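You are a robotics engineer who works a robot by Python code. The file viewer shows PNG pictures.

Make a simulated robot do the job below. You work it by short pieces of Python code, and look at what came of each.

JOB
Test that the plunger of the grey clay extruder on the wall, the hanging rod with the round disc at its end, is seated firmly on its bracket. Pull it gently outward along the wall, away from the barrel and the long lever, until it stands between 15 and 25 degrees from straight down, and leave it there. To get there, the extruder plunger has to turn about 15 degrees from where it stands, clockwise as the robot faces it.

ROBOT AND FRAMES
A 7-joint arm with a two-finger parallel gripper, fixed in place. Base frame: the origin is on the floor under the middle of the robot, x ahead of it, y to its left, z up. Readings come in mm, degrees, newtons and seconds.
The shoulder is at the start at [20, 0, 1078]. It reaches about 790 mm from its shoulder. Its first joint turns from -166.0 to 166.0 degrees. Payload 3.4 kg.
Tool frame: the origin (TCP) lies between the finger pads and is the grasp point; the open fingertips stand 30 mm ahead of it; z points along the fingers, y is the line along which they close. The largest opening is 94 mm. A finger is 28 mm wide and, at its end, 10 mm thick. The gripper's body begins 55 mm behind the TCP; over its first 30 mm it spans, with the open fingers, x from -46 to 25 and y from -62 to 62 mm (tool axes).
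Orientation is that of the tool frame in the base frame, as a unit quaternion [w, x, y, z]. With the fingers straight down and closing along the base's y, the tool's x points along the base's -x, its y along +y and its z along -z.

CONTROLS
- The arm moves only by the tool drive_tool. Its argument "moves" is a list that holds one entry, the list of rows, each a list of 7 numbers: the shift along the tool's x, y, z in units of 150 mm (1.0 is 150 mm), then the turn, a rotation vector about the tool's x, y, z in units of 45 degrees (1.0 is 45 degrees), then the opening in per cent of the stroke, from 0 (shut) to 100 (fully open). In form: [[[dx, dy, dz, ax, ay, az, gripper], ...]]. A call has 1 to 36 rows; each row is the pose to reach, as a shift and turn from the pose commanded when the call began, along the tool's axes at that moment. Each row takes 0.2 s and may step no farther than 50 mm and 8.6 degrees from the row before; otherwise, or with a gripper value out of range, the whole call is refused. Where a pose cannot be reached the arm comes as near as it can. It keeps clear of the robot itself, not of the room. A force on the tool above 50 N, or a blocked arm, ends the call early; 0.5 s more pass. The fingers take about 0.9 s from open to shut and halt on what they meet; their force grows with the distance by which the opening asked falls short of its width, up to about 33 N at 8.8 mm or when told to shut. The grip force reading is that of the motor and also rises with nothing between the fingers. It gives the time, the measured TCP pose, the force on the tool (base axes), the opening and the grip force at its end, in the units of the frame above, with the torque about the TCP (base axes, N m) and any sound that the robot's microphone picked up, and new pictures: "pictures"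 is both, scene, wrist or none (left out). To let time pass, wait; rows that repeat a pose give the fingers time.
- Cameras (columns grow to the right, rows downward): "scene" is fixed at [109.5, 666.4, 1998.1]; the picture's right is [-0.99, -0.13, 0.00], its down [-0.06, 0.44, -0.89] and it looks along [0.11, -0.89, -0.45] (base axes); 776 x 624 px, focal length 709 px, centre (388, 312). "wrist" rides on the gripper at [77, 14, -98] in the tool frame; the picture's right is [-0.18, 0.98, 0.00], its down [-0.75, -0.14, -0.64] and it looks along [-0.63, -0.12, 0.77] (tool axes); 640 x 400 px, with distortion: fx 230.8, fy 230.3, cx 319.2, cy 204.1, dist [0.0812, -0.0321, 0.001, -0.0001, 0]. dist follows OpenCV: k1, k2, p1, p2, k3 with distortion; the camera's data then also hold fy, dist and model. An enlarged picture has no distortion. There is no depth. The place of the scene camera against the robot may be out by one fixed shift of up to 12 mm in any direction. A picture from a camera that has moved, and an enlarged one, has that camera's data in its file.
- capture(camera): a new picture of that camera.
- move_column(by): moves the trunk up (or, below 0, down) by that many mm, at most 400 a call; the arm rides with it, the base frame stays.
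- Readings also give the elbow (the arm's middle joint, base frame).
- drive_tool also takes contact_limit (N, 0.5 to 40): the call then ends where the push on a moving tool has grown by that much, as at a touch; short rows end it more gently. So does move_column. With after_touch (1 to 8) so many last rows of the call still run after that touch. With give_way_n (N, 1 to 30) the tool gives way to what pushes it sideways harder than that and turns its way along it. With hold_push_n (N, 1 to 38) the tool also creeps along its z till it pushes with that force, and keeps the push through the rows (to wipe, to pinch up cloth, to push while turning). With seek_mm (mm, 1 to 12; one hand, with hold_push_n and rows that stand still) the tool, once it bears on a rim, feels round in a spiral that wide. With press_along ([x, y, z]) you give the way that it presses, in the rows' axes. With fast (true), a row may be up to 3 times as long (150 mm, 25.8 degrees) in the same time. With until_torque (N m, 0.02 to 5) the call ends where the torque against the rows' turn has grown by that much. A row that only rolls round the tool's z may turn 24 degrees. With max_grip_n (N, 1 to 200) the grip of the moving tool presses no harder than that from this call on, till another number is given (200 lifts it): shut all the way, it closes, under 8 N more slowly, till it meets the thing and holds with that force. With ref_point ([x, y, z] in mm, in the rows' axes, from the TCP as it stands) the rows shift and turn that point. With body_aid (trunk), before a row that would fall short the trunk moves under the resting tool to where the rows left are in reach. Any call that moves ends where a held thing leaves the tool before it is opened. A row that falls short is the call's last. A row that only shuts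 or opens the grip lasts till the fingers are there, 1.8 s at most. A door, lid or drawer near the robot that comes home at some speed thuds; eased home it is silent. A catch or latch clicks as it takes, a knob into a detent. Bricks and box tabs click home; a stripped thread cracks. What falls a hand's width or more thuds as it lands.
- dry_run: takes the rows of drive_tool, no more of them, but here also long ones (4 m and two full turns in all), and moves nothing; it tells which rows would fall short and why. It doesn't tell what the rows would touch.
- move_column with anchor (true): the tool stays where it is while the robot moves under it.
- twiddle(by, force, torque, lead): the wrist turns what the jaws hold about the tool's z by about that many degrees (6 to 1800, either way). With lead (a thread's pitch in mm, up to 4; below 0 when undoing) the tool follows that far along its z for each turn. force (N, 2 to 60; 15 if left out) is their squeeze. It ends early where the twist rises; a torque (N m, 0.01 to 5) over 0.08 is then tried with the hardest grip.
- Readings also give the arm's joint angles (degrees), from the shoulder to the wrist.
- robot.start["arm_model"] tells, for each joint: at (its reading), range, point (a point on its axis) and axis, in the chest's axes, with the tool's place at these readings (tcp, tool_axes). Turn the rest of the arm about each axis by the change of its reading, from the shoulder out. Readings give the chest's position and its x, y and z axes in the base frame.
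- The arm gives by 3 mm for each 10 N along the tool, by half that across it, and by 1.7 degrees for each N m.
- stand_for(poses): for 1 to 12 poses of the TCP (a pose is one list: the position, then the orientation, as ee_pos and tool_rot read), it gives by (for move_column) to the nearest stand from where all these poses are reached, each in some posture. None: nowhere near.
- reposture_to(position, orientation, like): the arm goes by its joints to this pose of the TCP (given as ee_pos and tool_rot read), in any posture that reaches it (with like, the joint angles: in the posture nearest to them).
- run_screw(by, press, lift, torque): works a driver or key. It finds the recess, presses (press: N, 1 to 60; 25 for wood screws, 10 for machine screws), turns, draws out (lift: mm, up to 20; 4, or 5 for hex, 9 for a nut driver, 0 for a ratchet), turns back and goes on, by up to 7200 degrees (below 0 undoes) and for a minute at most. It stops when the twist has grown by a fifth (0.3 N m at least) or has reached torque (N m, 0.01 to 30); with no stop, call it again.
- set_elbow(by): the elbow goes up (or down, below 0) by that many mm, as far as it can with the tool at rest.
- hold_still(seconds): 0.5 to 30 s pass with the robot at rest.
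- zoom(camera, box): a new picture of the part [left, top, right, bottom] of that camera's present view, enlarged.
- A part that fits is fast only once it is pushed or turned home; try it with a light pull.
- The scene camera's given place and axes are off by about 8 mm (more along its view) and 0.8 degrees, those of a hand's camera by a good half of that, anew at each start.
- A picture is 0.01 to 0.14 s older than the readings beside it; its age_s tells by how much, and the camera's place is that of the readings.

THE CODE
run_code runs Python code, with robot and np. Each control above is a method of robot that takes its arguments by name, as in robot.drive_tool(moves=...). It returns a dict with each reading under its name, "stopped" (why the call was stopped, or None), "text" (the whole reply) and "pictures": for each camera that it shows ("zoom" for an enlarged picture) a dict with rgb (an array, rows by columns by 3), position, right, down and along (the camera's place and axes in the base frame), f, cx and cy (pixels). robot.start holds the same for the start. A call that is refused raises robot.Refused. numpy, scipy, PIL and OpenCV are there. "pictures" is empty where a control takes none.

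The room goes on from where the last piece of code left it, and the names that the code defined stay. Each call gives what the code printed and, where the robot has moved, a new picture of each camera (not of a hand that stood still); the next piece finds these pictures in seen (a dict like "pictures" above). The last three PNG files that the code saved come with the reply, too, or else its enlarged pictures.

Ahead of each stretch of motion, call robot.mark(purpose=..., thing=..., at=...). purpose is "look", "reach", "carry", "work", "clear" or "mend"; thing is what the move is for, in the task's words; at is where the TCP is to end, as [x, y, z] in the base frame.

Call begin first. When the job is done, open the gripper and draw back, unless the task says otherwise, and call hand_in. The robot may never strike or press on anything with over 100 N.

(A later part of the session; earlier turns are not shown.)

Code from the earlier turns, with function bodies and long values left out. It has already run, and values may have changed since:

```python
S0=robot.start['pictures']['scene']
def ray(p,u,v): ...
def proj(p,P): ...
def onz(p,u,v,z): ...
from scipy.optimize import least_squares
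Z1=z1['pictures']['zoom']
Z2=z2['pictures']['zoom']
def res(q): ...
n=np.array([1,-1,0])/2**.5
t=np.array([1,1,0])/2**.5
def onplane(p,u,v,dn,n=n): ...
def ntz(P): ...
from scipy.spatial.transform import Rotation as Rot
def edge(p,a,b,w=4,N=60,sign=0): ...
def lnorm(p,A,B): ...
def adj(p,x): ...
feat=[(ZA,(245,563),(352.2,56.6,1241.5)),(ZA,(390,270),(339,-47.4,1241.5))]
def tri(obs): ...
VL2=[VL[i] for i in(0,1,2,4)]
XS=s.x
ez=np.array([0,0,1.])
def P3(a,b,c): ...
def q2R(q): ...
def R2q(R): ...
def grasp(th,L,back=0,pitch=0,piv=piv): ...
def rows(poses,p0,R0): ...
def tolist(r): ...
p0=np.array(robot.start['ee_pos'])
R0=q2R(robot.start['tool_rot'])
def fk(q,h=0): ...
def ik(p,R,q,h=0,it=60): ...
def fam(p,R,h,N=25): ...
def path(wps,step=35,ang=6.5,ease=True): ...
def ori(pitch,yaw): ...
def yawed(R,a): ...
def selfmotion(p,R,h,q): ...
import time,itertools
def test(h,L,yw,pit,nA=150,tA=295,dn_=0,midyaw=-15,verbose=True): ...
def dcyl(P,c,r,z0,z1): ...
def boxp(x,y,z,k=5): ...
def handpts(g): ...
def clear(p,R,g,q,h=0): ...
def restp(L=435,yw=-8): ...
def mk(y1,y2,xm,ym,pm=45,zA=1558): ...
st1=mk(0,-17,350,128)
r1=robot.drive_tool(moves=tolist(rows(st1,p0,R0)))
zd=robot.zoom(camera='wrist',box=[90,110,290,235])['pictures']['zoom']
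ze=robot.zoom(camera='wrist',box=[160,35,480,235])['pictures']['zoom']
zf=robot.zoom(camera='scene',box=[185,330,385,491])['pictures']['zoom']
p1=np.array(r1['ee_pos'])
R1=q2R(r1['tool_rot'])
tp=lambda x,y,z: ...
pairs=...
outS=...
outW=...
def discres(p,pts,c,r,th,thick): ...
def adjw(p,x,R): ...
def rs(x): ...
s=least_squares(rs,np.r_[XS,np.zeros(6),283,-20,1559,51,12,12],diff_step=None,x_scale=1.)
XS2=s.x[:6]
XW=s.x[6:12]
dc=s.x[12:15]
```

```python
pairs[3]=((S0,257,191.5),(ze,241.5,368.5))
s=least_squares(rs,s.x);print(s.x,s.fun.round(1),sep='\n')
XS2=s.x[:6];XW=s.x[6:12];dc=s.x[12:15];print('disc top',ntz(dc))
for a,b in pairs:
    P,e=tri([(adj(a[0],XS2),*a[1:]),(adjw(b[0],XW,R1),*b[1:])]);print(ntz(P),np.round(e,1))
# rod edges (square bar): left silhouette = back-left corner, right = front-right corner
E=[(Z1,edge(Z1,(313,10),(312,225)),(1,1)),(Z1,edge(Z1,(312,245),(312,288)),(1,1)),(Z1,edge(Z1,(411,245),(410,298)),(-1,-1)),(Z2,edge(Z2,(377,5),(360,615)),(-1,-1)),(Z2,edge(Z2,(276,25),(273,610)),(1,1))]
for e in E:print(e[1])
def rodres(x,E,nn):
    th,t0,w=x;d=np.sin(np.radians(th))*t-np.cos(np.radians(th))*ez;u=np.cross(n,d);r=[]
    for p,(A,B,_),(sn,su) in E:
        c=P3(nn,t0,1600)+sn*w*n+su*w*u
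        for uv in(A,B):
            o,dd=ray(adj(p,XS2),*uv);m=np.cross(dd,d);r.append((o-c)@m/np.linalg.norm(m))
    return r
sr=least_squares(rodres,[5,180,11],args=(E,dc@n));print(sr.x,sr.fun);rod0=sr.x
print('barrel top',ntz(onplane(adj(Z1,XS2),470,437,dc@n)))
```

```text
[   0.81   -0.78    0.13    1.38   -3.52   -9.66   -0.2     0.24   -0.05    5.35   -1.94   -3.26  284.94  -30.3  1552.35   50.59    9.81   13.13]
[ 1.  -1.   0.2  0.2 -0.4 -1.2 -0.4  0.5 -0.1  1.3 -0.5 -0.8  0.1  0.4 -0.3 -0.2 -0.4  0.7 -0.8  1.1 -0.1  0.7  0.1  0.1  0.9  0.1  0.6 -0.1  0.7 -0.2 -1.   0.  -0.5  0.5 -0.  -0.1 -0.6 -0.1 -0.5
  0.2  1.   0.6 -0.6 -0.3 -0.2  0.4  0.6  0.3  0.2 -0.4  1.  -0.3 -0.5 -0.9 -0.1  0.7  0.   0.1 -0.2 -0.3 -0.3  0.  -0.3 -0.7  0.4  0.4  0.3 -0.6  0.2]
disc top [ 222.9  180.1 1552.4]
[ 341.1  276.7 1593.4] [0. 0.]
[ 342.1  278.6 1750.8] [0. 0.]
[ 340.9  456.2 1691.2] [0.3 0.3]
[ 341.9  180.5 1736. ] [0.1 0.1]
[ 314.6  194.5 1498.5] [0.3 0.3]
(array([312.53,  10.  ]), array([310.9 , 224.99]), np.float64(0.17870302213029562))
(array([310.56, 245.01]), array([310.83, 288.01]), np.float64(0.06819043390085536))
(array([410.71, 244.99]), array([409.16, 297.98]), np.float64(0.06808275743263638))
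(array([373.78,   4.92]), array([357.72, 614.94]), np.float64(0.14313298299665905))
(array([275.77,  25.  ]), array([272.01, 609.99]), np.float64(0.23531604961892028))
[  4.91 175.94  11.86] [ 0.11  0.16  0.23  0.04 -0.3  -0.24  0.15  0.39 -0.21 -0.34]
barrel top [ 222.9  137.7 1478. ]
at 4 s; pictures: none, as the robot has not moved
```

```python
piv=P3(222,138,2039)
def appr(pstart,Rstart,L=440,yw=-8,piv=piv):
    pg,Rg=grasp(5,L,piv=piv);a,b,c=ntz(pg)
    return path([(pstart,Rstart,76),(P3(a-64,b+60,c+3),yawed(Rg,yw*.8),76),(P3(a-50,b+17,c),yawed(Rg,yw),76),(P3(a-25,b+4,c),yawed(Rg,yw*.55),70),(pg,Rg,56)],step=20,ang=5)
for h in(35,42,48,55,62,70):
  for yw in(0,-8):
    ap=appr(p1+h*ez,R1,440,yw)
    ps=ap+[(*grasp(a,440,piv=piv),20) for a in(7,9,11,13,15,17,19,20,21)]+[(*grasp(20,440,b,piv=piv),60) for b in(0,25,50,75,100)]
    print(h,yw,len(ap),robot.dry_run(moves=tolist(rows([(p-h*ez,R,g) for p,R,g in ps],p1,R1)))['text'][:140])
def drod(P,th=5,piv=piv):
    d=np.sin(np.radians(th))*t-np.cos(np.radians(th))*ez;u=np.cross(n,d);Q=P-piv
    return np.hypot(np.maximum(abs(Q@n-1)-12,0),np.maximum(abs(Q@u)-12,0))
def handpts(g):
    w=g*.47
    return np.vstack([boxp((-14,14),(w,w+12),(-55,30),9),boxp((-14,14),(-w-12,-w),(-55,30),9),boxp((-46,25),(-62,62),(-120,-55),7),boxp((60,95),(-4,32),(-120,-83))])
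for p,R,g in appr(p1+45*ez,R1):
    H=handpts(g)@R.T+p;print(ntz(p),round(g),drod(H).min().round(),dcyl(H,dc,51,1538,1557).min().round(),dcyl(H,P3(223,138,0),58,1170,1479).min().round())
```

```text
35 0 11 would fall short: row 20, 24, 25 (row 20: the arm is stretched; short by 4.0 mm and 1.0 degrees; the last pose is in reach with the trunk mo
35 -8 11 would fall short: row 24, 25 (row 24: the arm is stretched; short by 5.0 mm and 0.0 degrees; the last pose is in reach with the trunk moved 
42 0 11 would fall short: row 8, 9, 10, 11, 12 (row 8: the arm would meet the robot's body; short by 18.0 mm and 0.0 degrees; another posture of the
42 -8 11 every row is in reach
48 0 11 would fall short: row 6, 7, 8, 9, 10, 11, 12 (row 6: the arm would meet the robot's body; short by 8.0 mm and 0.0 degrees; another posture o
48 -8 11 would fall short: row 9, 10, 11 (row 9: the arm would meet the robot's body; short by 17.0 mm and 3.0 degrees; another posture of the arm re
55 0 11 would fall short: row 6, 7, 8, 9, 10, 11, 12, 13 (row 6: the arm would meet the robot's body; short by 17.0 mm and 0.0 degrees; another post
55 -8 11 would fall short: row 8, 9, 10, 11, 12 (row 8: the arm would meet the robot's body; short by 18.0 mm and 2.0 degrees; another posture of the
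62 0 11 would fall short: row 5, 6, 7, 8, 9, 10, 11, 12, 13 (row 5: the arm would meet the robot's body; short by 7.0 mm and 0.0 degrees; another po
62 -8 11 would fall short: row 8, 9, 10, 11, 12, 13 (row 8: the arm would meet the robot's body; short by 16.0 mm and 2.0 degrees; another posture of
70 0 11 would fall short: row 5, 6, 7, 8, 9, 10, 11, 12, 13, 14 (row 5: the arm would meet the robot's body; short by 13.0 mm and 0.0 degrees; anoth
70 -8 11 would fall short: row 7, 8, 9, 10, 11, 12, 13, 14 (row 7: the arm would meet the robot's body; short by 19.0 mm and 0.0 degrees; another pos
[ 147.2  295.5 1604.8] 76 68.0 44.0 124.0
[ 149.8  283.1 1604.9] 76 56.0 36.0 119.0
[ 153.2  265.5 1604.8] 76 41.0 30.0 112.0
[ 156.3  247.5 1604.3] 76 30.0 29.0 108.0
[ 159.1  228.7 1603.2] 76 26.0 28.0 106.0
[ 162.8  210.2 1601.8] 76 23.0 27.0 105.0
[ 170.7  194.7 1600.8] 76 18.0 26.0 98.0
[ 185.2  184.4 1600.6] 73 17.0 26.0 80.0
[ 202.9  178.9 1600.7] 67 17.0 26.0 62.0
[ 215.8  177.  1600.7] 59 15.0 22.0 50.0
[ 222.   176.3 1600.7] 56 14.0 19.0 45.0
at 4 s; pictures: scene, wrist
```

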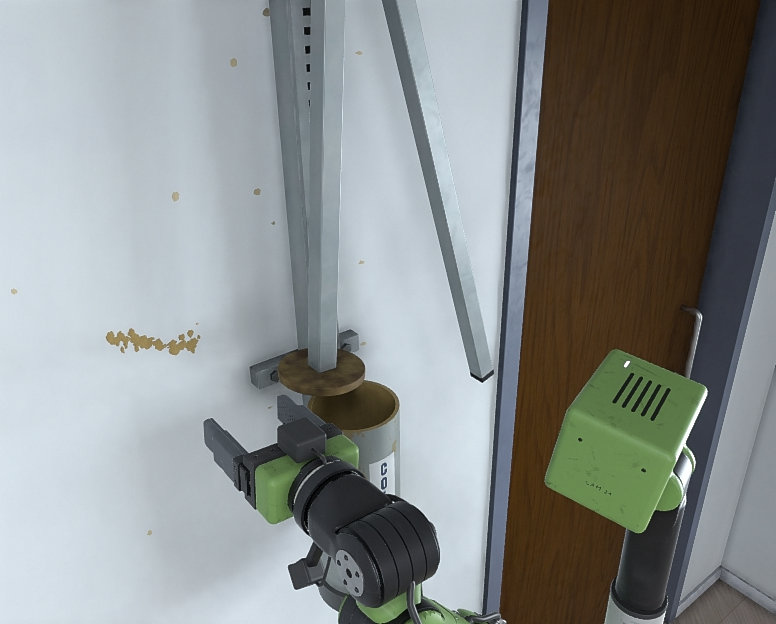

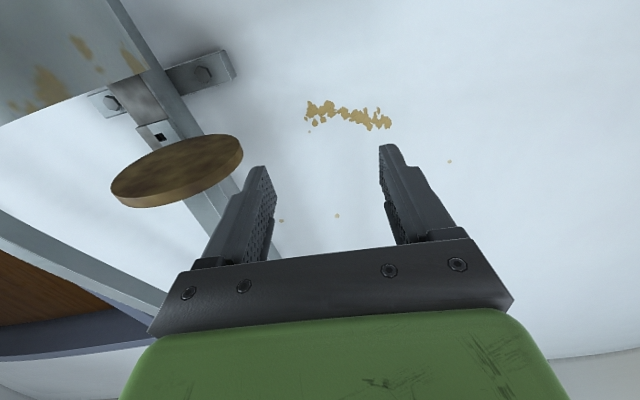

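```python
q1=np.array(r1['joint angles']);c,T,_,_=fk(q1);off=c-p1;print(off)
for q in selfmotion(c,T,0,q1):
    s_=f"{q.round()} {fk(q)[2][3].round()}"
    for h in(42,60):
        qq=q.copy()
        for p,R,g in appr(p1+h*ez,R1):qq,e=ik(p+off,R,qq,h)
        s_+=f" | {qq.round()[:5]} {fk(qq)[2][3].round()}"
    print(s_)
for h,L,yw in itertools.product((30,34,38,42),(440,447),(-8,-13)):
    ap=appr(p1+h*ez,R1,L,yw)
    ps=ap+[(*grasp(a,L,piv=piv),20) for a in(7,9,11,13,15,17,19,20,21,22)]
    print(h,L,yw,len(ap),robot.dry_run(moves=tolist(rows([(p-h*ez,R,g) for p,R,g in ps],p1,R1)))['text'][:120])
```

```text
[-1.94 -1.96  0.92]
[ -66.   27. -105.    6.  -43.   95.   74.] [ 105.  113. 1369.] | [-49.  10. -96.   2. -84.] [  82.   19. 1395.] | [-38.  12. -59.   2. -84.] [ 102.   27. 1390.]
[ -73.   28. -114.   12.  -45.   90.   75.] [  91.  123. 1369.] | [-49.  10. -96.   2. -84.] [  82.   19. 1395.] | [-38.  12. -59.   2. -84.] [ 102.   27. 1390.]
[ -78.   30. -123.   19.  -44.   85.   74.] [  78.  136. 1366.] | [-49.  10. -96.   2. -84.] [  82.   19. 1395.] | [ -75.   17. -147.   16.  -84.] [  55.   60. 1394.]
[ -82.   33. -129.   26.  -41.   80.   71.] [  66.  150. 1361.] | [-49.  10. -96.   2. -84.] [  82.   19. 1395.] | [ -75.   17. -147.   16.  -84.] [  55.   60. 1394.]
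[ -86.   35. -133.   33.  -34.   77.   64.] [  58.  164. 1354.] | [-49.  10. -96.   2. -84.] [  82.   19. 1395.] | [-112.   38. -147.   80.    5.] [ -28.  171. 1349.]
[ -88.   37. -133.   38.  -25.   75.   56.] [  52.  175. 1348.] | [-109.   36. -147.   73.    2.] [ -16.  163. 1355.] | [-112.   38. -147.   80.    5.] [ -28.  171. 1349.]
[ -89.   39. -131.   41.  -15.   74.   48.] [  49.  183. 1344.] | [-109.   36. -147.   73.    2.] [ -16.  163. 1355.] | [-112.   38. -147.   80.    5.] [ -28.  171. 1349.]
[ -90.   39. -128.   43.   -5.   73.   39.] [  48.  187. 1341.] | [-109.   36. -147.   73.    2.] [ -16.  163. 1355.] | [-112.   38. -147.   80.    5.] [ -28.  171. 1349.]
[ -89.   39. -125.   43.    6.   73.   31.] [  50.  189. 1339.] | [-110.   36. -146.   73.    6.] [ -18.  161. 1356.] | [-112.   38. -147.   80.    6.] [ -29.  170. 1350.]
[ -88.   39. -121.   41.   16.   74.   23.] [  56.  189. 1338.] | [-114.   33. -140.   72.   19.] [ -23.  150. 1362.] | [-117.   35. -141.   79.   21.] [ -36.  156. 1356.]
[ -86.   39. -116.   38.   26.   75.   15.] [  64.  188. 1338.] | [-118.   30. -134.   70.   34.] [ -25.  137. 1368.] | [-122.   32. -135.   77.   36.] [ -39.  138. 1365.]
[ -82.   39. -112.   33.   34.   77.    7.] [  77.  185. 1338.] | [-121.   26. -126.   66.   50.] [ -20.  121. 1376.] | [-128.   27. -127.   73.   52.] [ -36.  117. 1375.]
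[ -77.   38. -109.   26.   41.   80.    1.] [  94.  179. 1338.] | [-121.   20. -111.   57.   70.] [  -3.  101. 1385.] | [-133.   19. -114.   65.   74.] [ -19.   87. 1387.]
[ -71.   38. -107.   18.   45.   86.   -4.] [ 114.  168. 1338.] | [-114.   15.  -90.   47.   84.] [  17.   89. 1389.] | [-134.   14. -104.   60.   84.] [  -6.   75. 1392.]
[ -64.   37. -107.    9.   44.   92.   -4.] [ 131.  153. 1340.] | [-46.  26. -89.   2.  84.] [ 143.   80. 1367.] | [ -42.   27. -111.    2.   84.] [ 140.   65. 1372.]
30 440 -8 11 would fall short: row 20, 21 (row 20: the arm is stretched; short by 9.0 mm and 1.0 degrees; the last pose is in reach w
30 440 -13 11 would fall short: row 20, 21 (row 20: the arm is stretched; short by 9.0 mm and 1.0 degrees; the last pose is in reach w
30 447 -8 11 would fall short: row 20, 21 (row 20: the arm is stretched; short by 4.0 mm and 1.0 degrees; the last pose is in reach w
30 447 -13 11 would fall short: row 20, 21 (row 20: the arm is stretched; short by 4.0 mm and 1.0 degrees; the last pose is in reach w
34 440 -8 11 would fall short: row 20, 21 (row 20: the arm is stretched; short by 5.0 mm and 0.0 degrees; the last pose is in reach w
34 440 -13 11 would fall short: row 20, 21 (row 20: the arm is stretched; short by 5.0 mm and 0.0 degrees; the last pose is in reach w
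34 447 -8 11 would fall short: row 21 (row 21: the arm is stretched; short by 7.0 mm and 1.0 degrees; the last pose is in reach with 
34 447 -13 11 would fall short: row 21 (row 21: the arm is stretched; short by 7.0 mm and 1.0 degrees; the last pose is in reach with 
38 440 -8 11 would fall short: row 21 (row 21: the arm is stretched; short by 8.0 mm and 1.0 degrees; the last pose is in reach with 
38 440 -13 11 would fall short: row 21 (row 21: the arm is stretched; short by 8.0 mm and 1.0 degrees; the last pose is in reach with 
38 447 -8 11 would fall short: row 9, 10, 11, 21 (row 9: the arm would meet the robot's body; short by 16.0 mm and 3.0 degrees; the l
38 447 -13 11 would fall short: row 21 (row 21: the arm is stretched; short by 3.0 mm and 0.0 degrees; the last pose is in reach with 
42 440 -8 11 would fall short: row 21 (row 21: the arm is stretched; short by 4.0 mm and 1.0 degrees; the last pose is in reach with 
42 440 -13 11 every row is in reach
42 447 -8 11 would fall short: row 9, 10, 11 (row 9: the arm would meet the robot's body; short by 18.0 mm and 3.0 degrees; another p
42 447 -13 11 would fall short: row 9, 10, 11 (row 9: the arm would meet the robot's body; short by 13.0 mm and 3.0 degrees; another p
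at 4 s; pictures: scene, wrist
```

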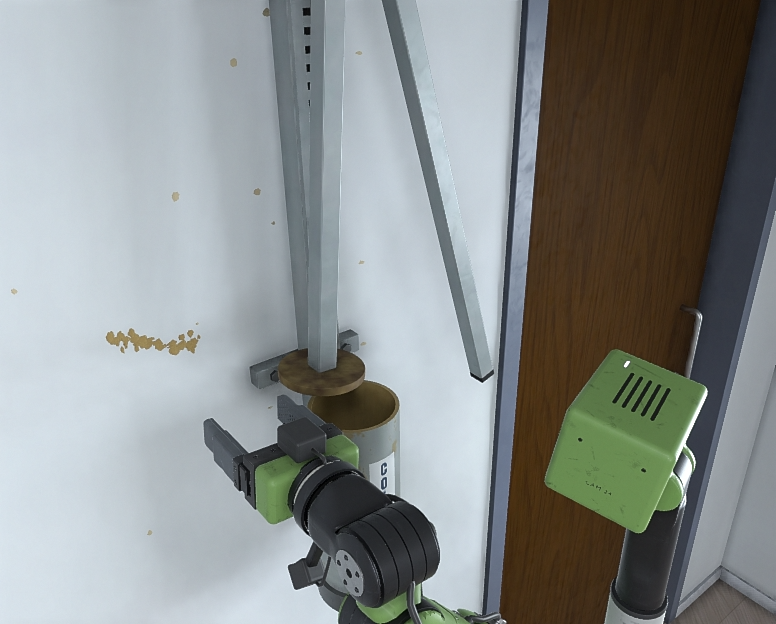

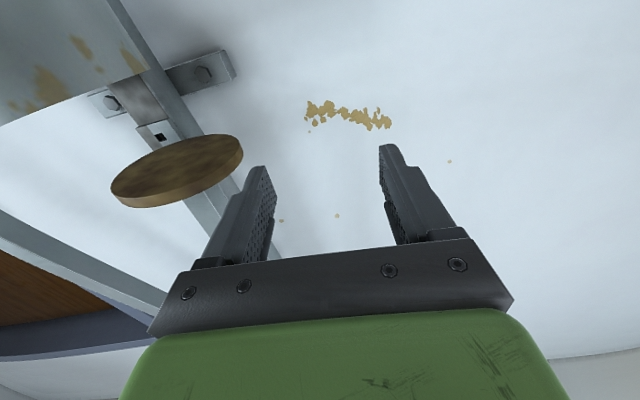

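```python
pg,Rg=grasp(5,440,piv=piv)
robot.mark(purpose='reach',thing='extruder plunger',at=[float(x) for x in pg])
r2=robot.move_column(by=38);print(r2['text'])
p2=np.array(r2['ee_pos']);R2=q2R(r2['tool_rot'])
ap=appr(p2,R2,440,-12)
d=robot.dry_run(moves=tolist(rows(ap+[(*grasp(a,440,piv=piv),20) for a in(8,11,14,17,20)],p2,R2)));print(d['text'])
if d['text'].startswith('every'):
    r3=robot.drive_tool(moves=tolist(rows(ap,p2,R2)));print(r3['text']);print(pg,ntz(np.array(r3['ee_pos'])))
```

```text
time: 5.2
ee_pos: [316.3, 111.7, 1596.0]
tool_rot: [0.666, 0.298, 0.64, -0.241]
wrist_force: [-0.3, 0.4, 0.2]
ft_torque: [-0.02, -0.01, -0.01]
width: 72.0
finger_force: 0.1
joint angles: [-76.2, 38.3, -109.0, 25.6, 40.9, 80.8, 0.8]
elbow: [95.2, 177.6, 1374.9]
trunk travel left (down, up): [-235.0, 151.0]
chest position: [2.2, 1.5, 1114.8]
chest axes: [[1.0, 0.0, -0.0008], [0.0, 1.0, -0.0018], [0.0008, 0.0018, 1.0]]
every row is in reach
time: 9.0
ee_pos: [280.9, -35.2, 1601.4]
tool_rot: [0.664, 0.297, 0.642, -0.241]
wrist_force: [-0.7, 0.5, -0.3]
ft_torque: [-0.01, -0.01, 0.05]
width: 52.9
finger_force: 0.0
joint angles: [-113.2, 16.7, -97.0, 47.4, 78.5, 31.4, -32.1]
elbow: [17.9, 95.8, 1423.3]
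joints allow a turn about the tool's z of: [210.0, 0.0]
trunk travel left (down, up): [-235.0, 151.0]
chest position: [-0.3, 0.4, 1114.2]
chest axes: [[1.0, 0.0, -0.0004], [0.0, 1.0, -0.0011], [0.0004, 0.0011, 1.0]]
[ 281.67  -32.28 1600.67] [ 223.5  173.7 1601.4]
at 9 s; pictures: scene, wrist
```

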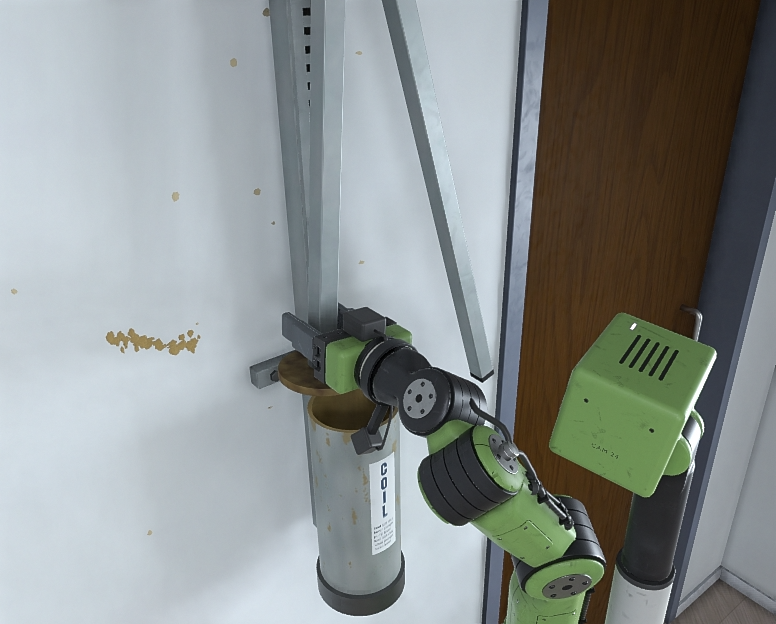

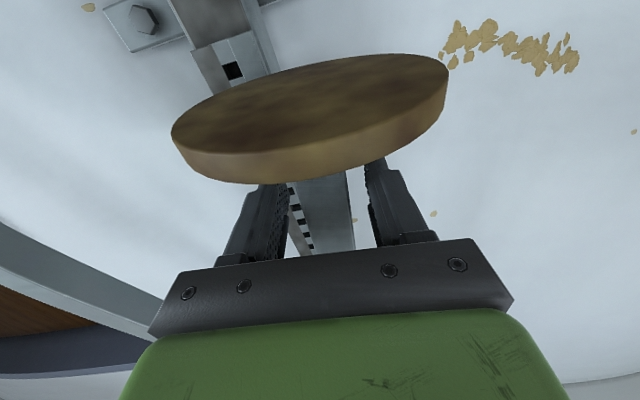

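```python
p3=np.array(r3['ee_pos']);R3=q2R(r3['tool_rot'])
zg=robot.zoom(camera='wrist',box=[240,160,400,260])['pictures']['zoom']
zh=robot.zoom(camera='scene',box=[260,280,400,393])['pictures']['zoom']
W3=adjw(seen['wrist'],XW,R3)
for uv in [(297,190),(316,250),(347,180),(355,246)]:
    P=onplane(W3,*uv,211);print(R3.T@(P-p3))
d5=grasp(4.91,1)[1][:,0];print('rod centre in tool',R3.T@(P3(223,175.9,1600)-p3))
```

```text
[ 19.62  -9.16 -12.52]
[-25.81  -8.78 -12.59]
[ 20.87  14.99 -12.42]
[-26.48  14.53 -12.51]
rod centre in tool [ 1.58  2.04 -0.51]
at 9 s; pictures: 131_zoom.png, 132_zoom.png
```

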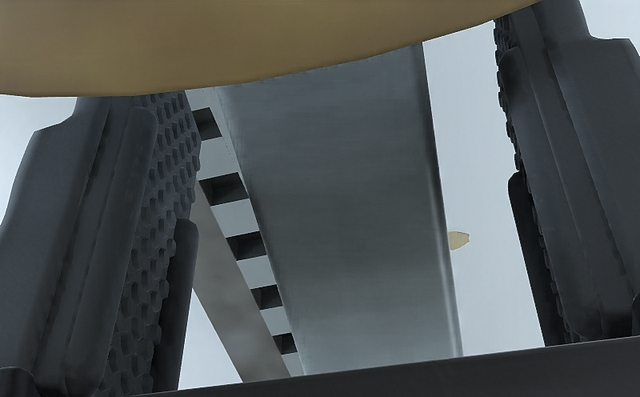

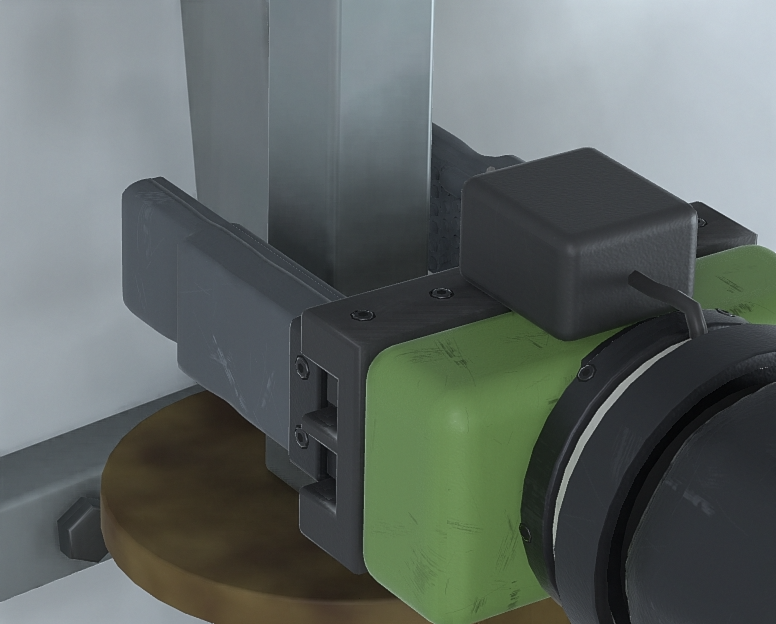

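```python
robot.mark(purpose='reach',thing='extruder plunger',at=[float(x) for x in p3+2.7*R3[:,1]])
r4=robot.drive_tool(moves=[[[0,2.7/150,0,0,0,0,40],[0,2.7/150,0,0,0,0,0]]],max_grip_n=15);print(r4['text'])
p4=np.array(r4['ee_pos']);R4=q2R(r4['tool_rot']);print(ntz(p4))
def arc(p,R,da,piv):
    Q=Rot.from_rotvec(n*np.radians(da)).as_matrix();return piv+Q@(p-piv),Q@R
v=np.r_[.3,.65,np.ones(12),.65,.3];A=np.cumsum(v)/v.sum()*15
pull=[(*arc(p4,R4,a,piv),0) for a in A];print(ntz(pull[-1][0]),ntz(grasp(20,440,piv=piv)[0]))
print(robot.dry_run(moves=tolist(rows(pull,p4,R4)))['text'])
```

```text
time: 11.2
ee_pos: [282.9, -34.4, 1602.8]
tool_rot: [0.663, 0.299, 0.642, -0.241]
wrist_force: [0.4, -1.4, -0.3]
ft_torque: [0.03, -0.09, 0.02]
width: 29.6
finger_force: 12.7
joint angles: [-110.0, 17.5, -96.5, 46.5, 77.2, 33.9, -31.7]
elbow: [22.8, 98.1, 1423.4]
joints allow a turn about the tool's z of: [210.0, 0.0]
trunk travel left (down, up): [-235.0, 151.0]
chest position: [-0.1, 0.1, 1114.1]
chest axes: [[1.0, 0.0, -0.0005], [0.0, 1.0, -0.0008], [0.0005, 0.0008, 1.0]]
[ 224.4  175.7 1602.8]
[ 224.4  287.3 1627.4] [ 222.   288.5 1625.5]
every row is in reach
at 11 s; pictures: scene, wrist
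```

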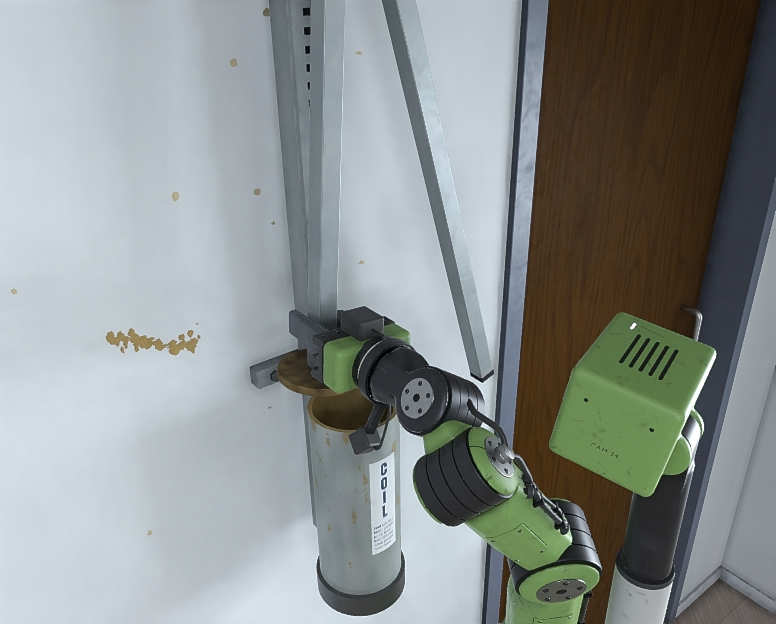

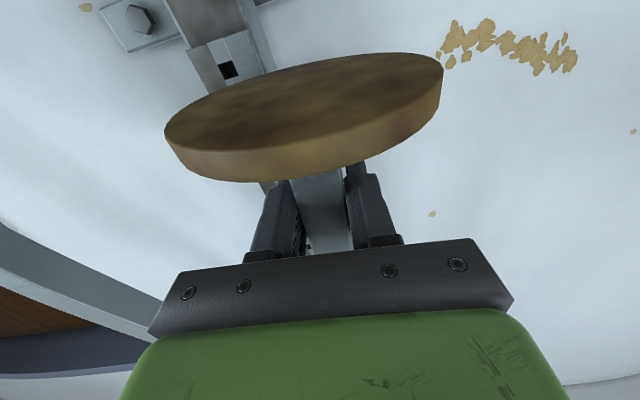

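```python
zi=robot.zoom(camera='wrist',box=[240,160,400,260]);print(zi['text'])
zj=robot.zoom(camera='scene',box=[270,290,380,378])
```

```text
3.98 times; it has an f, cx and cy of its own
at 11 s; pictures: 136_zoom.png, 137_zoom.png
```

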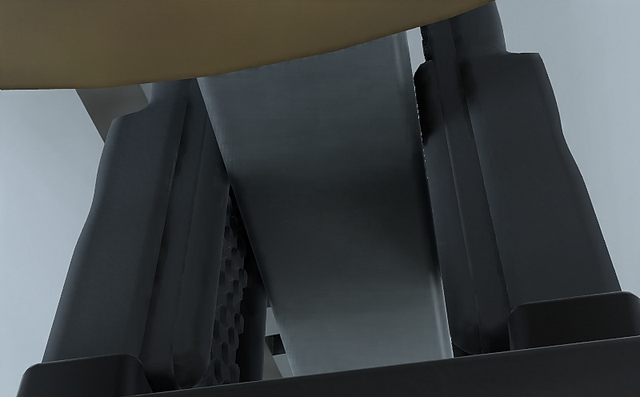

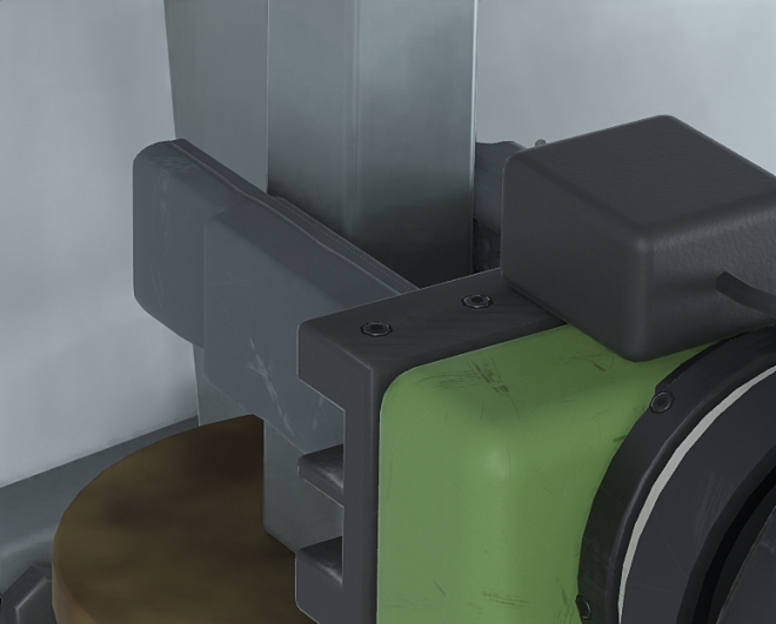

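```python
robot.mark(purpose='work',thing='extruder plunger',at=[float(x) for x in pull[-1][0]])
r5=robot.drive_tool(moves=tolist(rows(pull,p4,R4)),contact_limit=22);print(r5['text'])
p5=np.array(r5['ee_pos']);R5=q2R(r5['tool_rot']);print(ntz(p5),R5.T@np.array(r5['wrist_force']),R5.T@np.array(r5['ft_torque']))
```

```text
time: 16.2
ee_pos: [359.8, 42.4, 1627.9]
tool_rot: [0.69, 0.38, 0.597, -0.153]
wrist_force: [-2.6, -4.5, -0.2]
ft_torque: [0.09, 0.07, 0.06]
width: 29.6
finger_force: 13.0
joint angles: [-58.7, 30.5, -98.3, 16.4, 20.4, 79.9, 30.1]
elbow: [132.1, 117.8, 1396.8]
joints allow a turn about the tool's z of: [140.0, -230.0]
trunk travel left (down, up): [-235.0, 151.0]
chest position: [0.5, -0.9, 1114.6]
chest axes: [[1.0, 0.0, -0.0001], [0.0, 1.0, 0.0], [0.0001, 0.0, 1.0]]
[ 224.4  284.4 1627.9] [-1.53 -4.79  1.34] [-0.02  0.13  0.01]
at 16 s; pictures: scene, wrist
```

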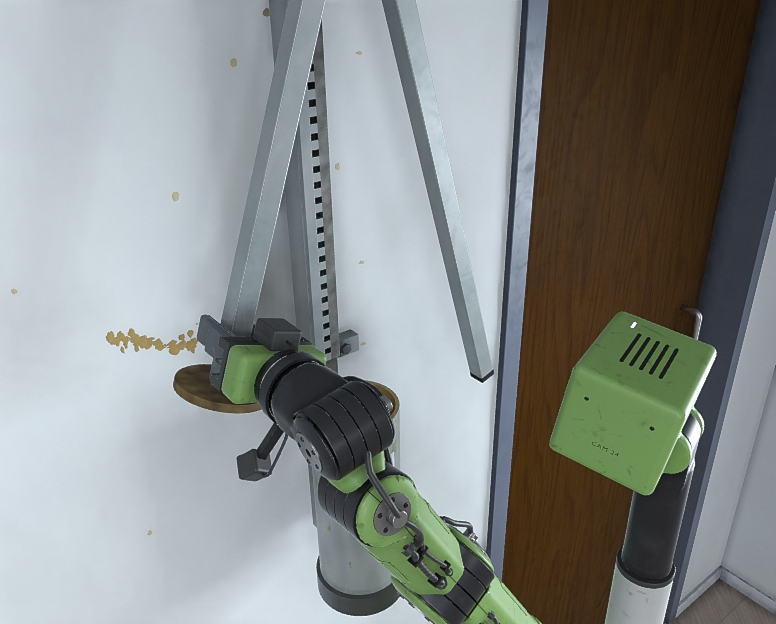

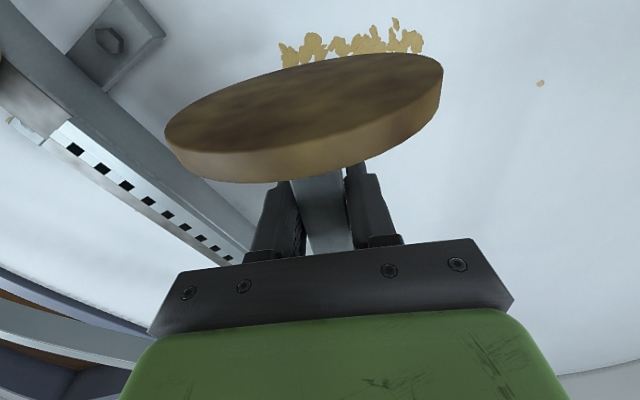

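```python
def measure(S):
    E=[(S,edge(S,(301,5),(226,300),w=4),(1,1)),(S,edge(S,(325,5),(253,305),w=4),(-1,-1))]
    sr=least_squares(rodres,[20,290,12],args=(E,223));return sr.x,sr.fun,[e[1][2] for e in E]
m=measure(seen['scene']);print(m)
if 17.5<m[0][0]<22.5:
    robot.mark(purpose='clear',thing='extruder plunger',at=[float(x) for x in p5])
    r6=robot.drive_tool(moves=[[[0,0,0,0,0,0,65]]],pictures='scene');print(r6['text']);print(measure(r6['pictures']['scene']))
    p6=np.array(r6['ee_pos']);R6=q2R(r6['tool_rot'])
    for pit in(0,8,14):
        ret=path([(p6,R6,65),(p6-50*n-3*ez,R6@Rot.from_euler('y',-pit/2,degrees=True).as_matrix(),85),(p6-115*n-8*ez,R6@Rot.from_euler('y',-pit,degrees=True).as_matrix(),100)],step=25)
        print(pit,robot.dry_run(moves=tolist(rows(ret,p6,R6)))['text'])
```

```text
(array([ 21.78, 298.07,   9.63]), array([-4.03,  4.  ,  4.06, -4.09]), [np.float64(1.8959739709048928), np.float64(0.06259410746935727)])
time: 17.5
ee_pos: [360.7, 44.5, 1625.4]
tool_rot: [0.69, 0.38, 0.597, -0.153]
wrist_force: [-1.2, 0.0, -0.3]
mean force: [-0.84, -1.44, -1.18]
ft_torque: [0.01, 0.05, 0.01]
width: 61.3
finger_force: 0.0
joint angles: [-58.5, 30.4, -98.3, 16.2, 19.6, 80.1, 30.8]
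elbow: [132.1, 117.8, 1396.8]
joints allow a turn about the tool's z of: [140.0, -240.0]
trunk travel left (down, up): [-235.0, 150.0]
chest position: [0.2, 1.5, 1115.7]
chest axes: [[1.0, 0.0001, -0.0008], [-0.0001, 1.0, -0.0012], [0.0008, 0.0012, 1.0]]
(array([ 21.85, 298.77,   9.53]), array([-3.87,  3.85,  3.9 , -3.93]), [np.float64(1.8608708157018927), np.float64(0.06824572412251972)])
0 every row is in reach
8 every row is in reach
14 every row is in reach
at 18 s; pictures: scene, wrist
```

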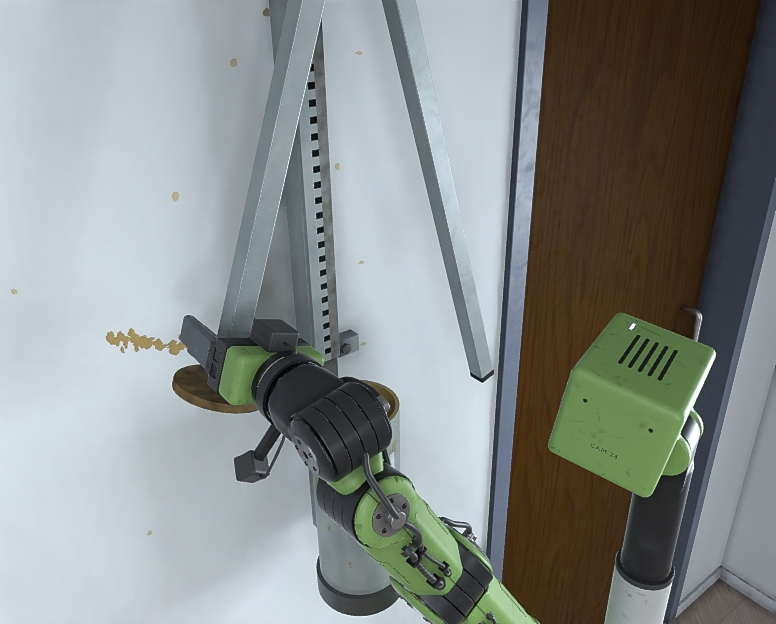

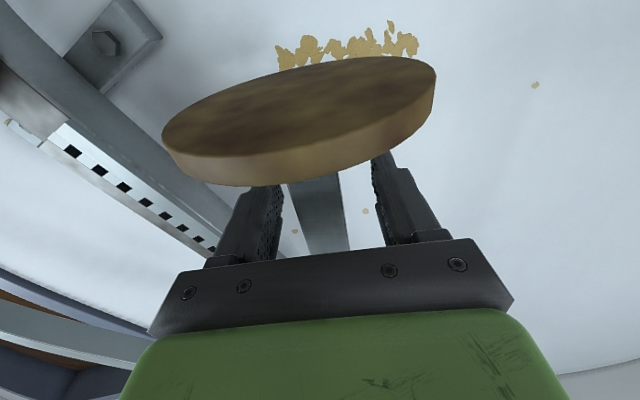

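```python
ret=path([(p6,R6,65),(p6-50*n-3*ez,R6,85),(p6-115*n-8*ez,R6,100)],step=25)
robot.mark(purpose='clear',thing='extruder plunger',at=[float(x) for x in ret[-1][0]])
r7=robot.drive_tool(moves=tolist(rows(ret,p6,R6)),pictures='scene');print(r7['text'])
def measure(S):
    E=[(S,edge(S,(268,100),(224,300),w=4),(1,1)),(S,edge(S,(325,5),(253,305),w=4),(-1,-1))]
    sr=least_squares(rodres,[20,290,12],args=(E,223));return sr.x,sr.fun,[e[1][2] for e in E]
S7=r7['pictures']['scene']
print(measure(r6['pictures']['scene']));print(measure(S7))
print('lever',edge(S0,(386,10),(469,365)),edge(S7,(386,10),(469,365)))
```

```text
time: 19.6
ee_pos: [279.7, 126.1, 1620.0]
tool_rot: [0.691, 0.379, 0.597, -0.151]
wrist_force: [-0.6, -0.1, -0.6]
ft_torque: [0.01, -0.01, -0.03]
width: 92.4
finger_force: 0.0
joint angles: [-79.0, 32.7, -119.5, 15.1, -0.6, 92.3, 48.8]
elbow: [77.5, 150.7, 1396.3]
joints allow a turn about the tool's z of: [120.0, -220.0]
trunk travel left (down, up): [-235.0, 150.0]
chest position: [0.6, 1.1, 1115.8]
chest axes: [[1.0, 0.0, -0.0006], [0.0, 1.0, -0.0016], [0.0006, 0.0016, 1.0]]
(array([ 20.05, 295.72,  12.01]), array([ 0.03, -0.03, -0.02,  0.02]), [np.float64(0.057807609097077654), np.float64(0.06824572412251972)])
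(array([ 20.05, 295.72,  12.02]), array([ 0.02, -0.02, -0.02,  0.02]), [np.float64(0.061012152020359096), np.float64(0.06824670778846278)])
lever (array([383.78,  10.53]), array([468.08, 365.22]), np.float64(0.05556369232488439)) (array([383.75,  10.53]), array([468.06, 365.22]), np.float64(0.056878446377814855))
at 20 s; pictures: scene, wrist
```

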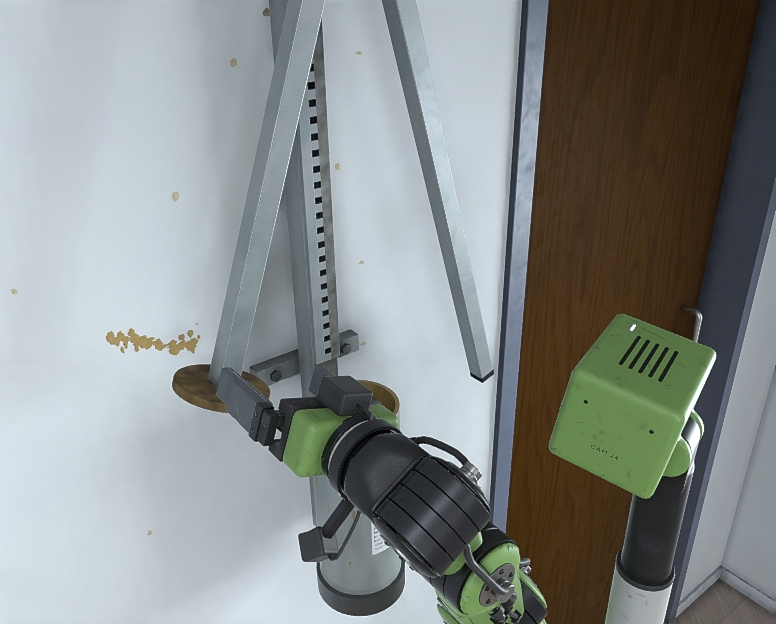

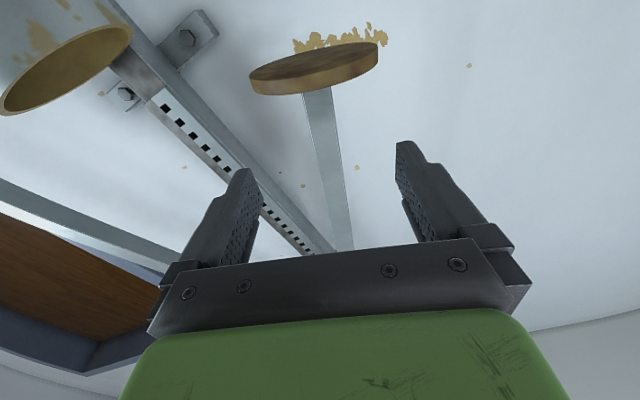

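Request:
hand_in()

```text
Handed in.
```

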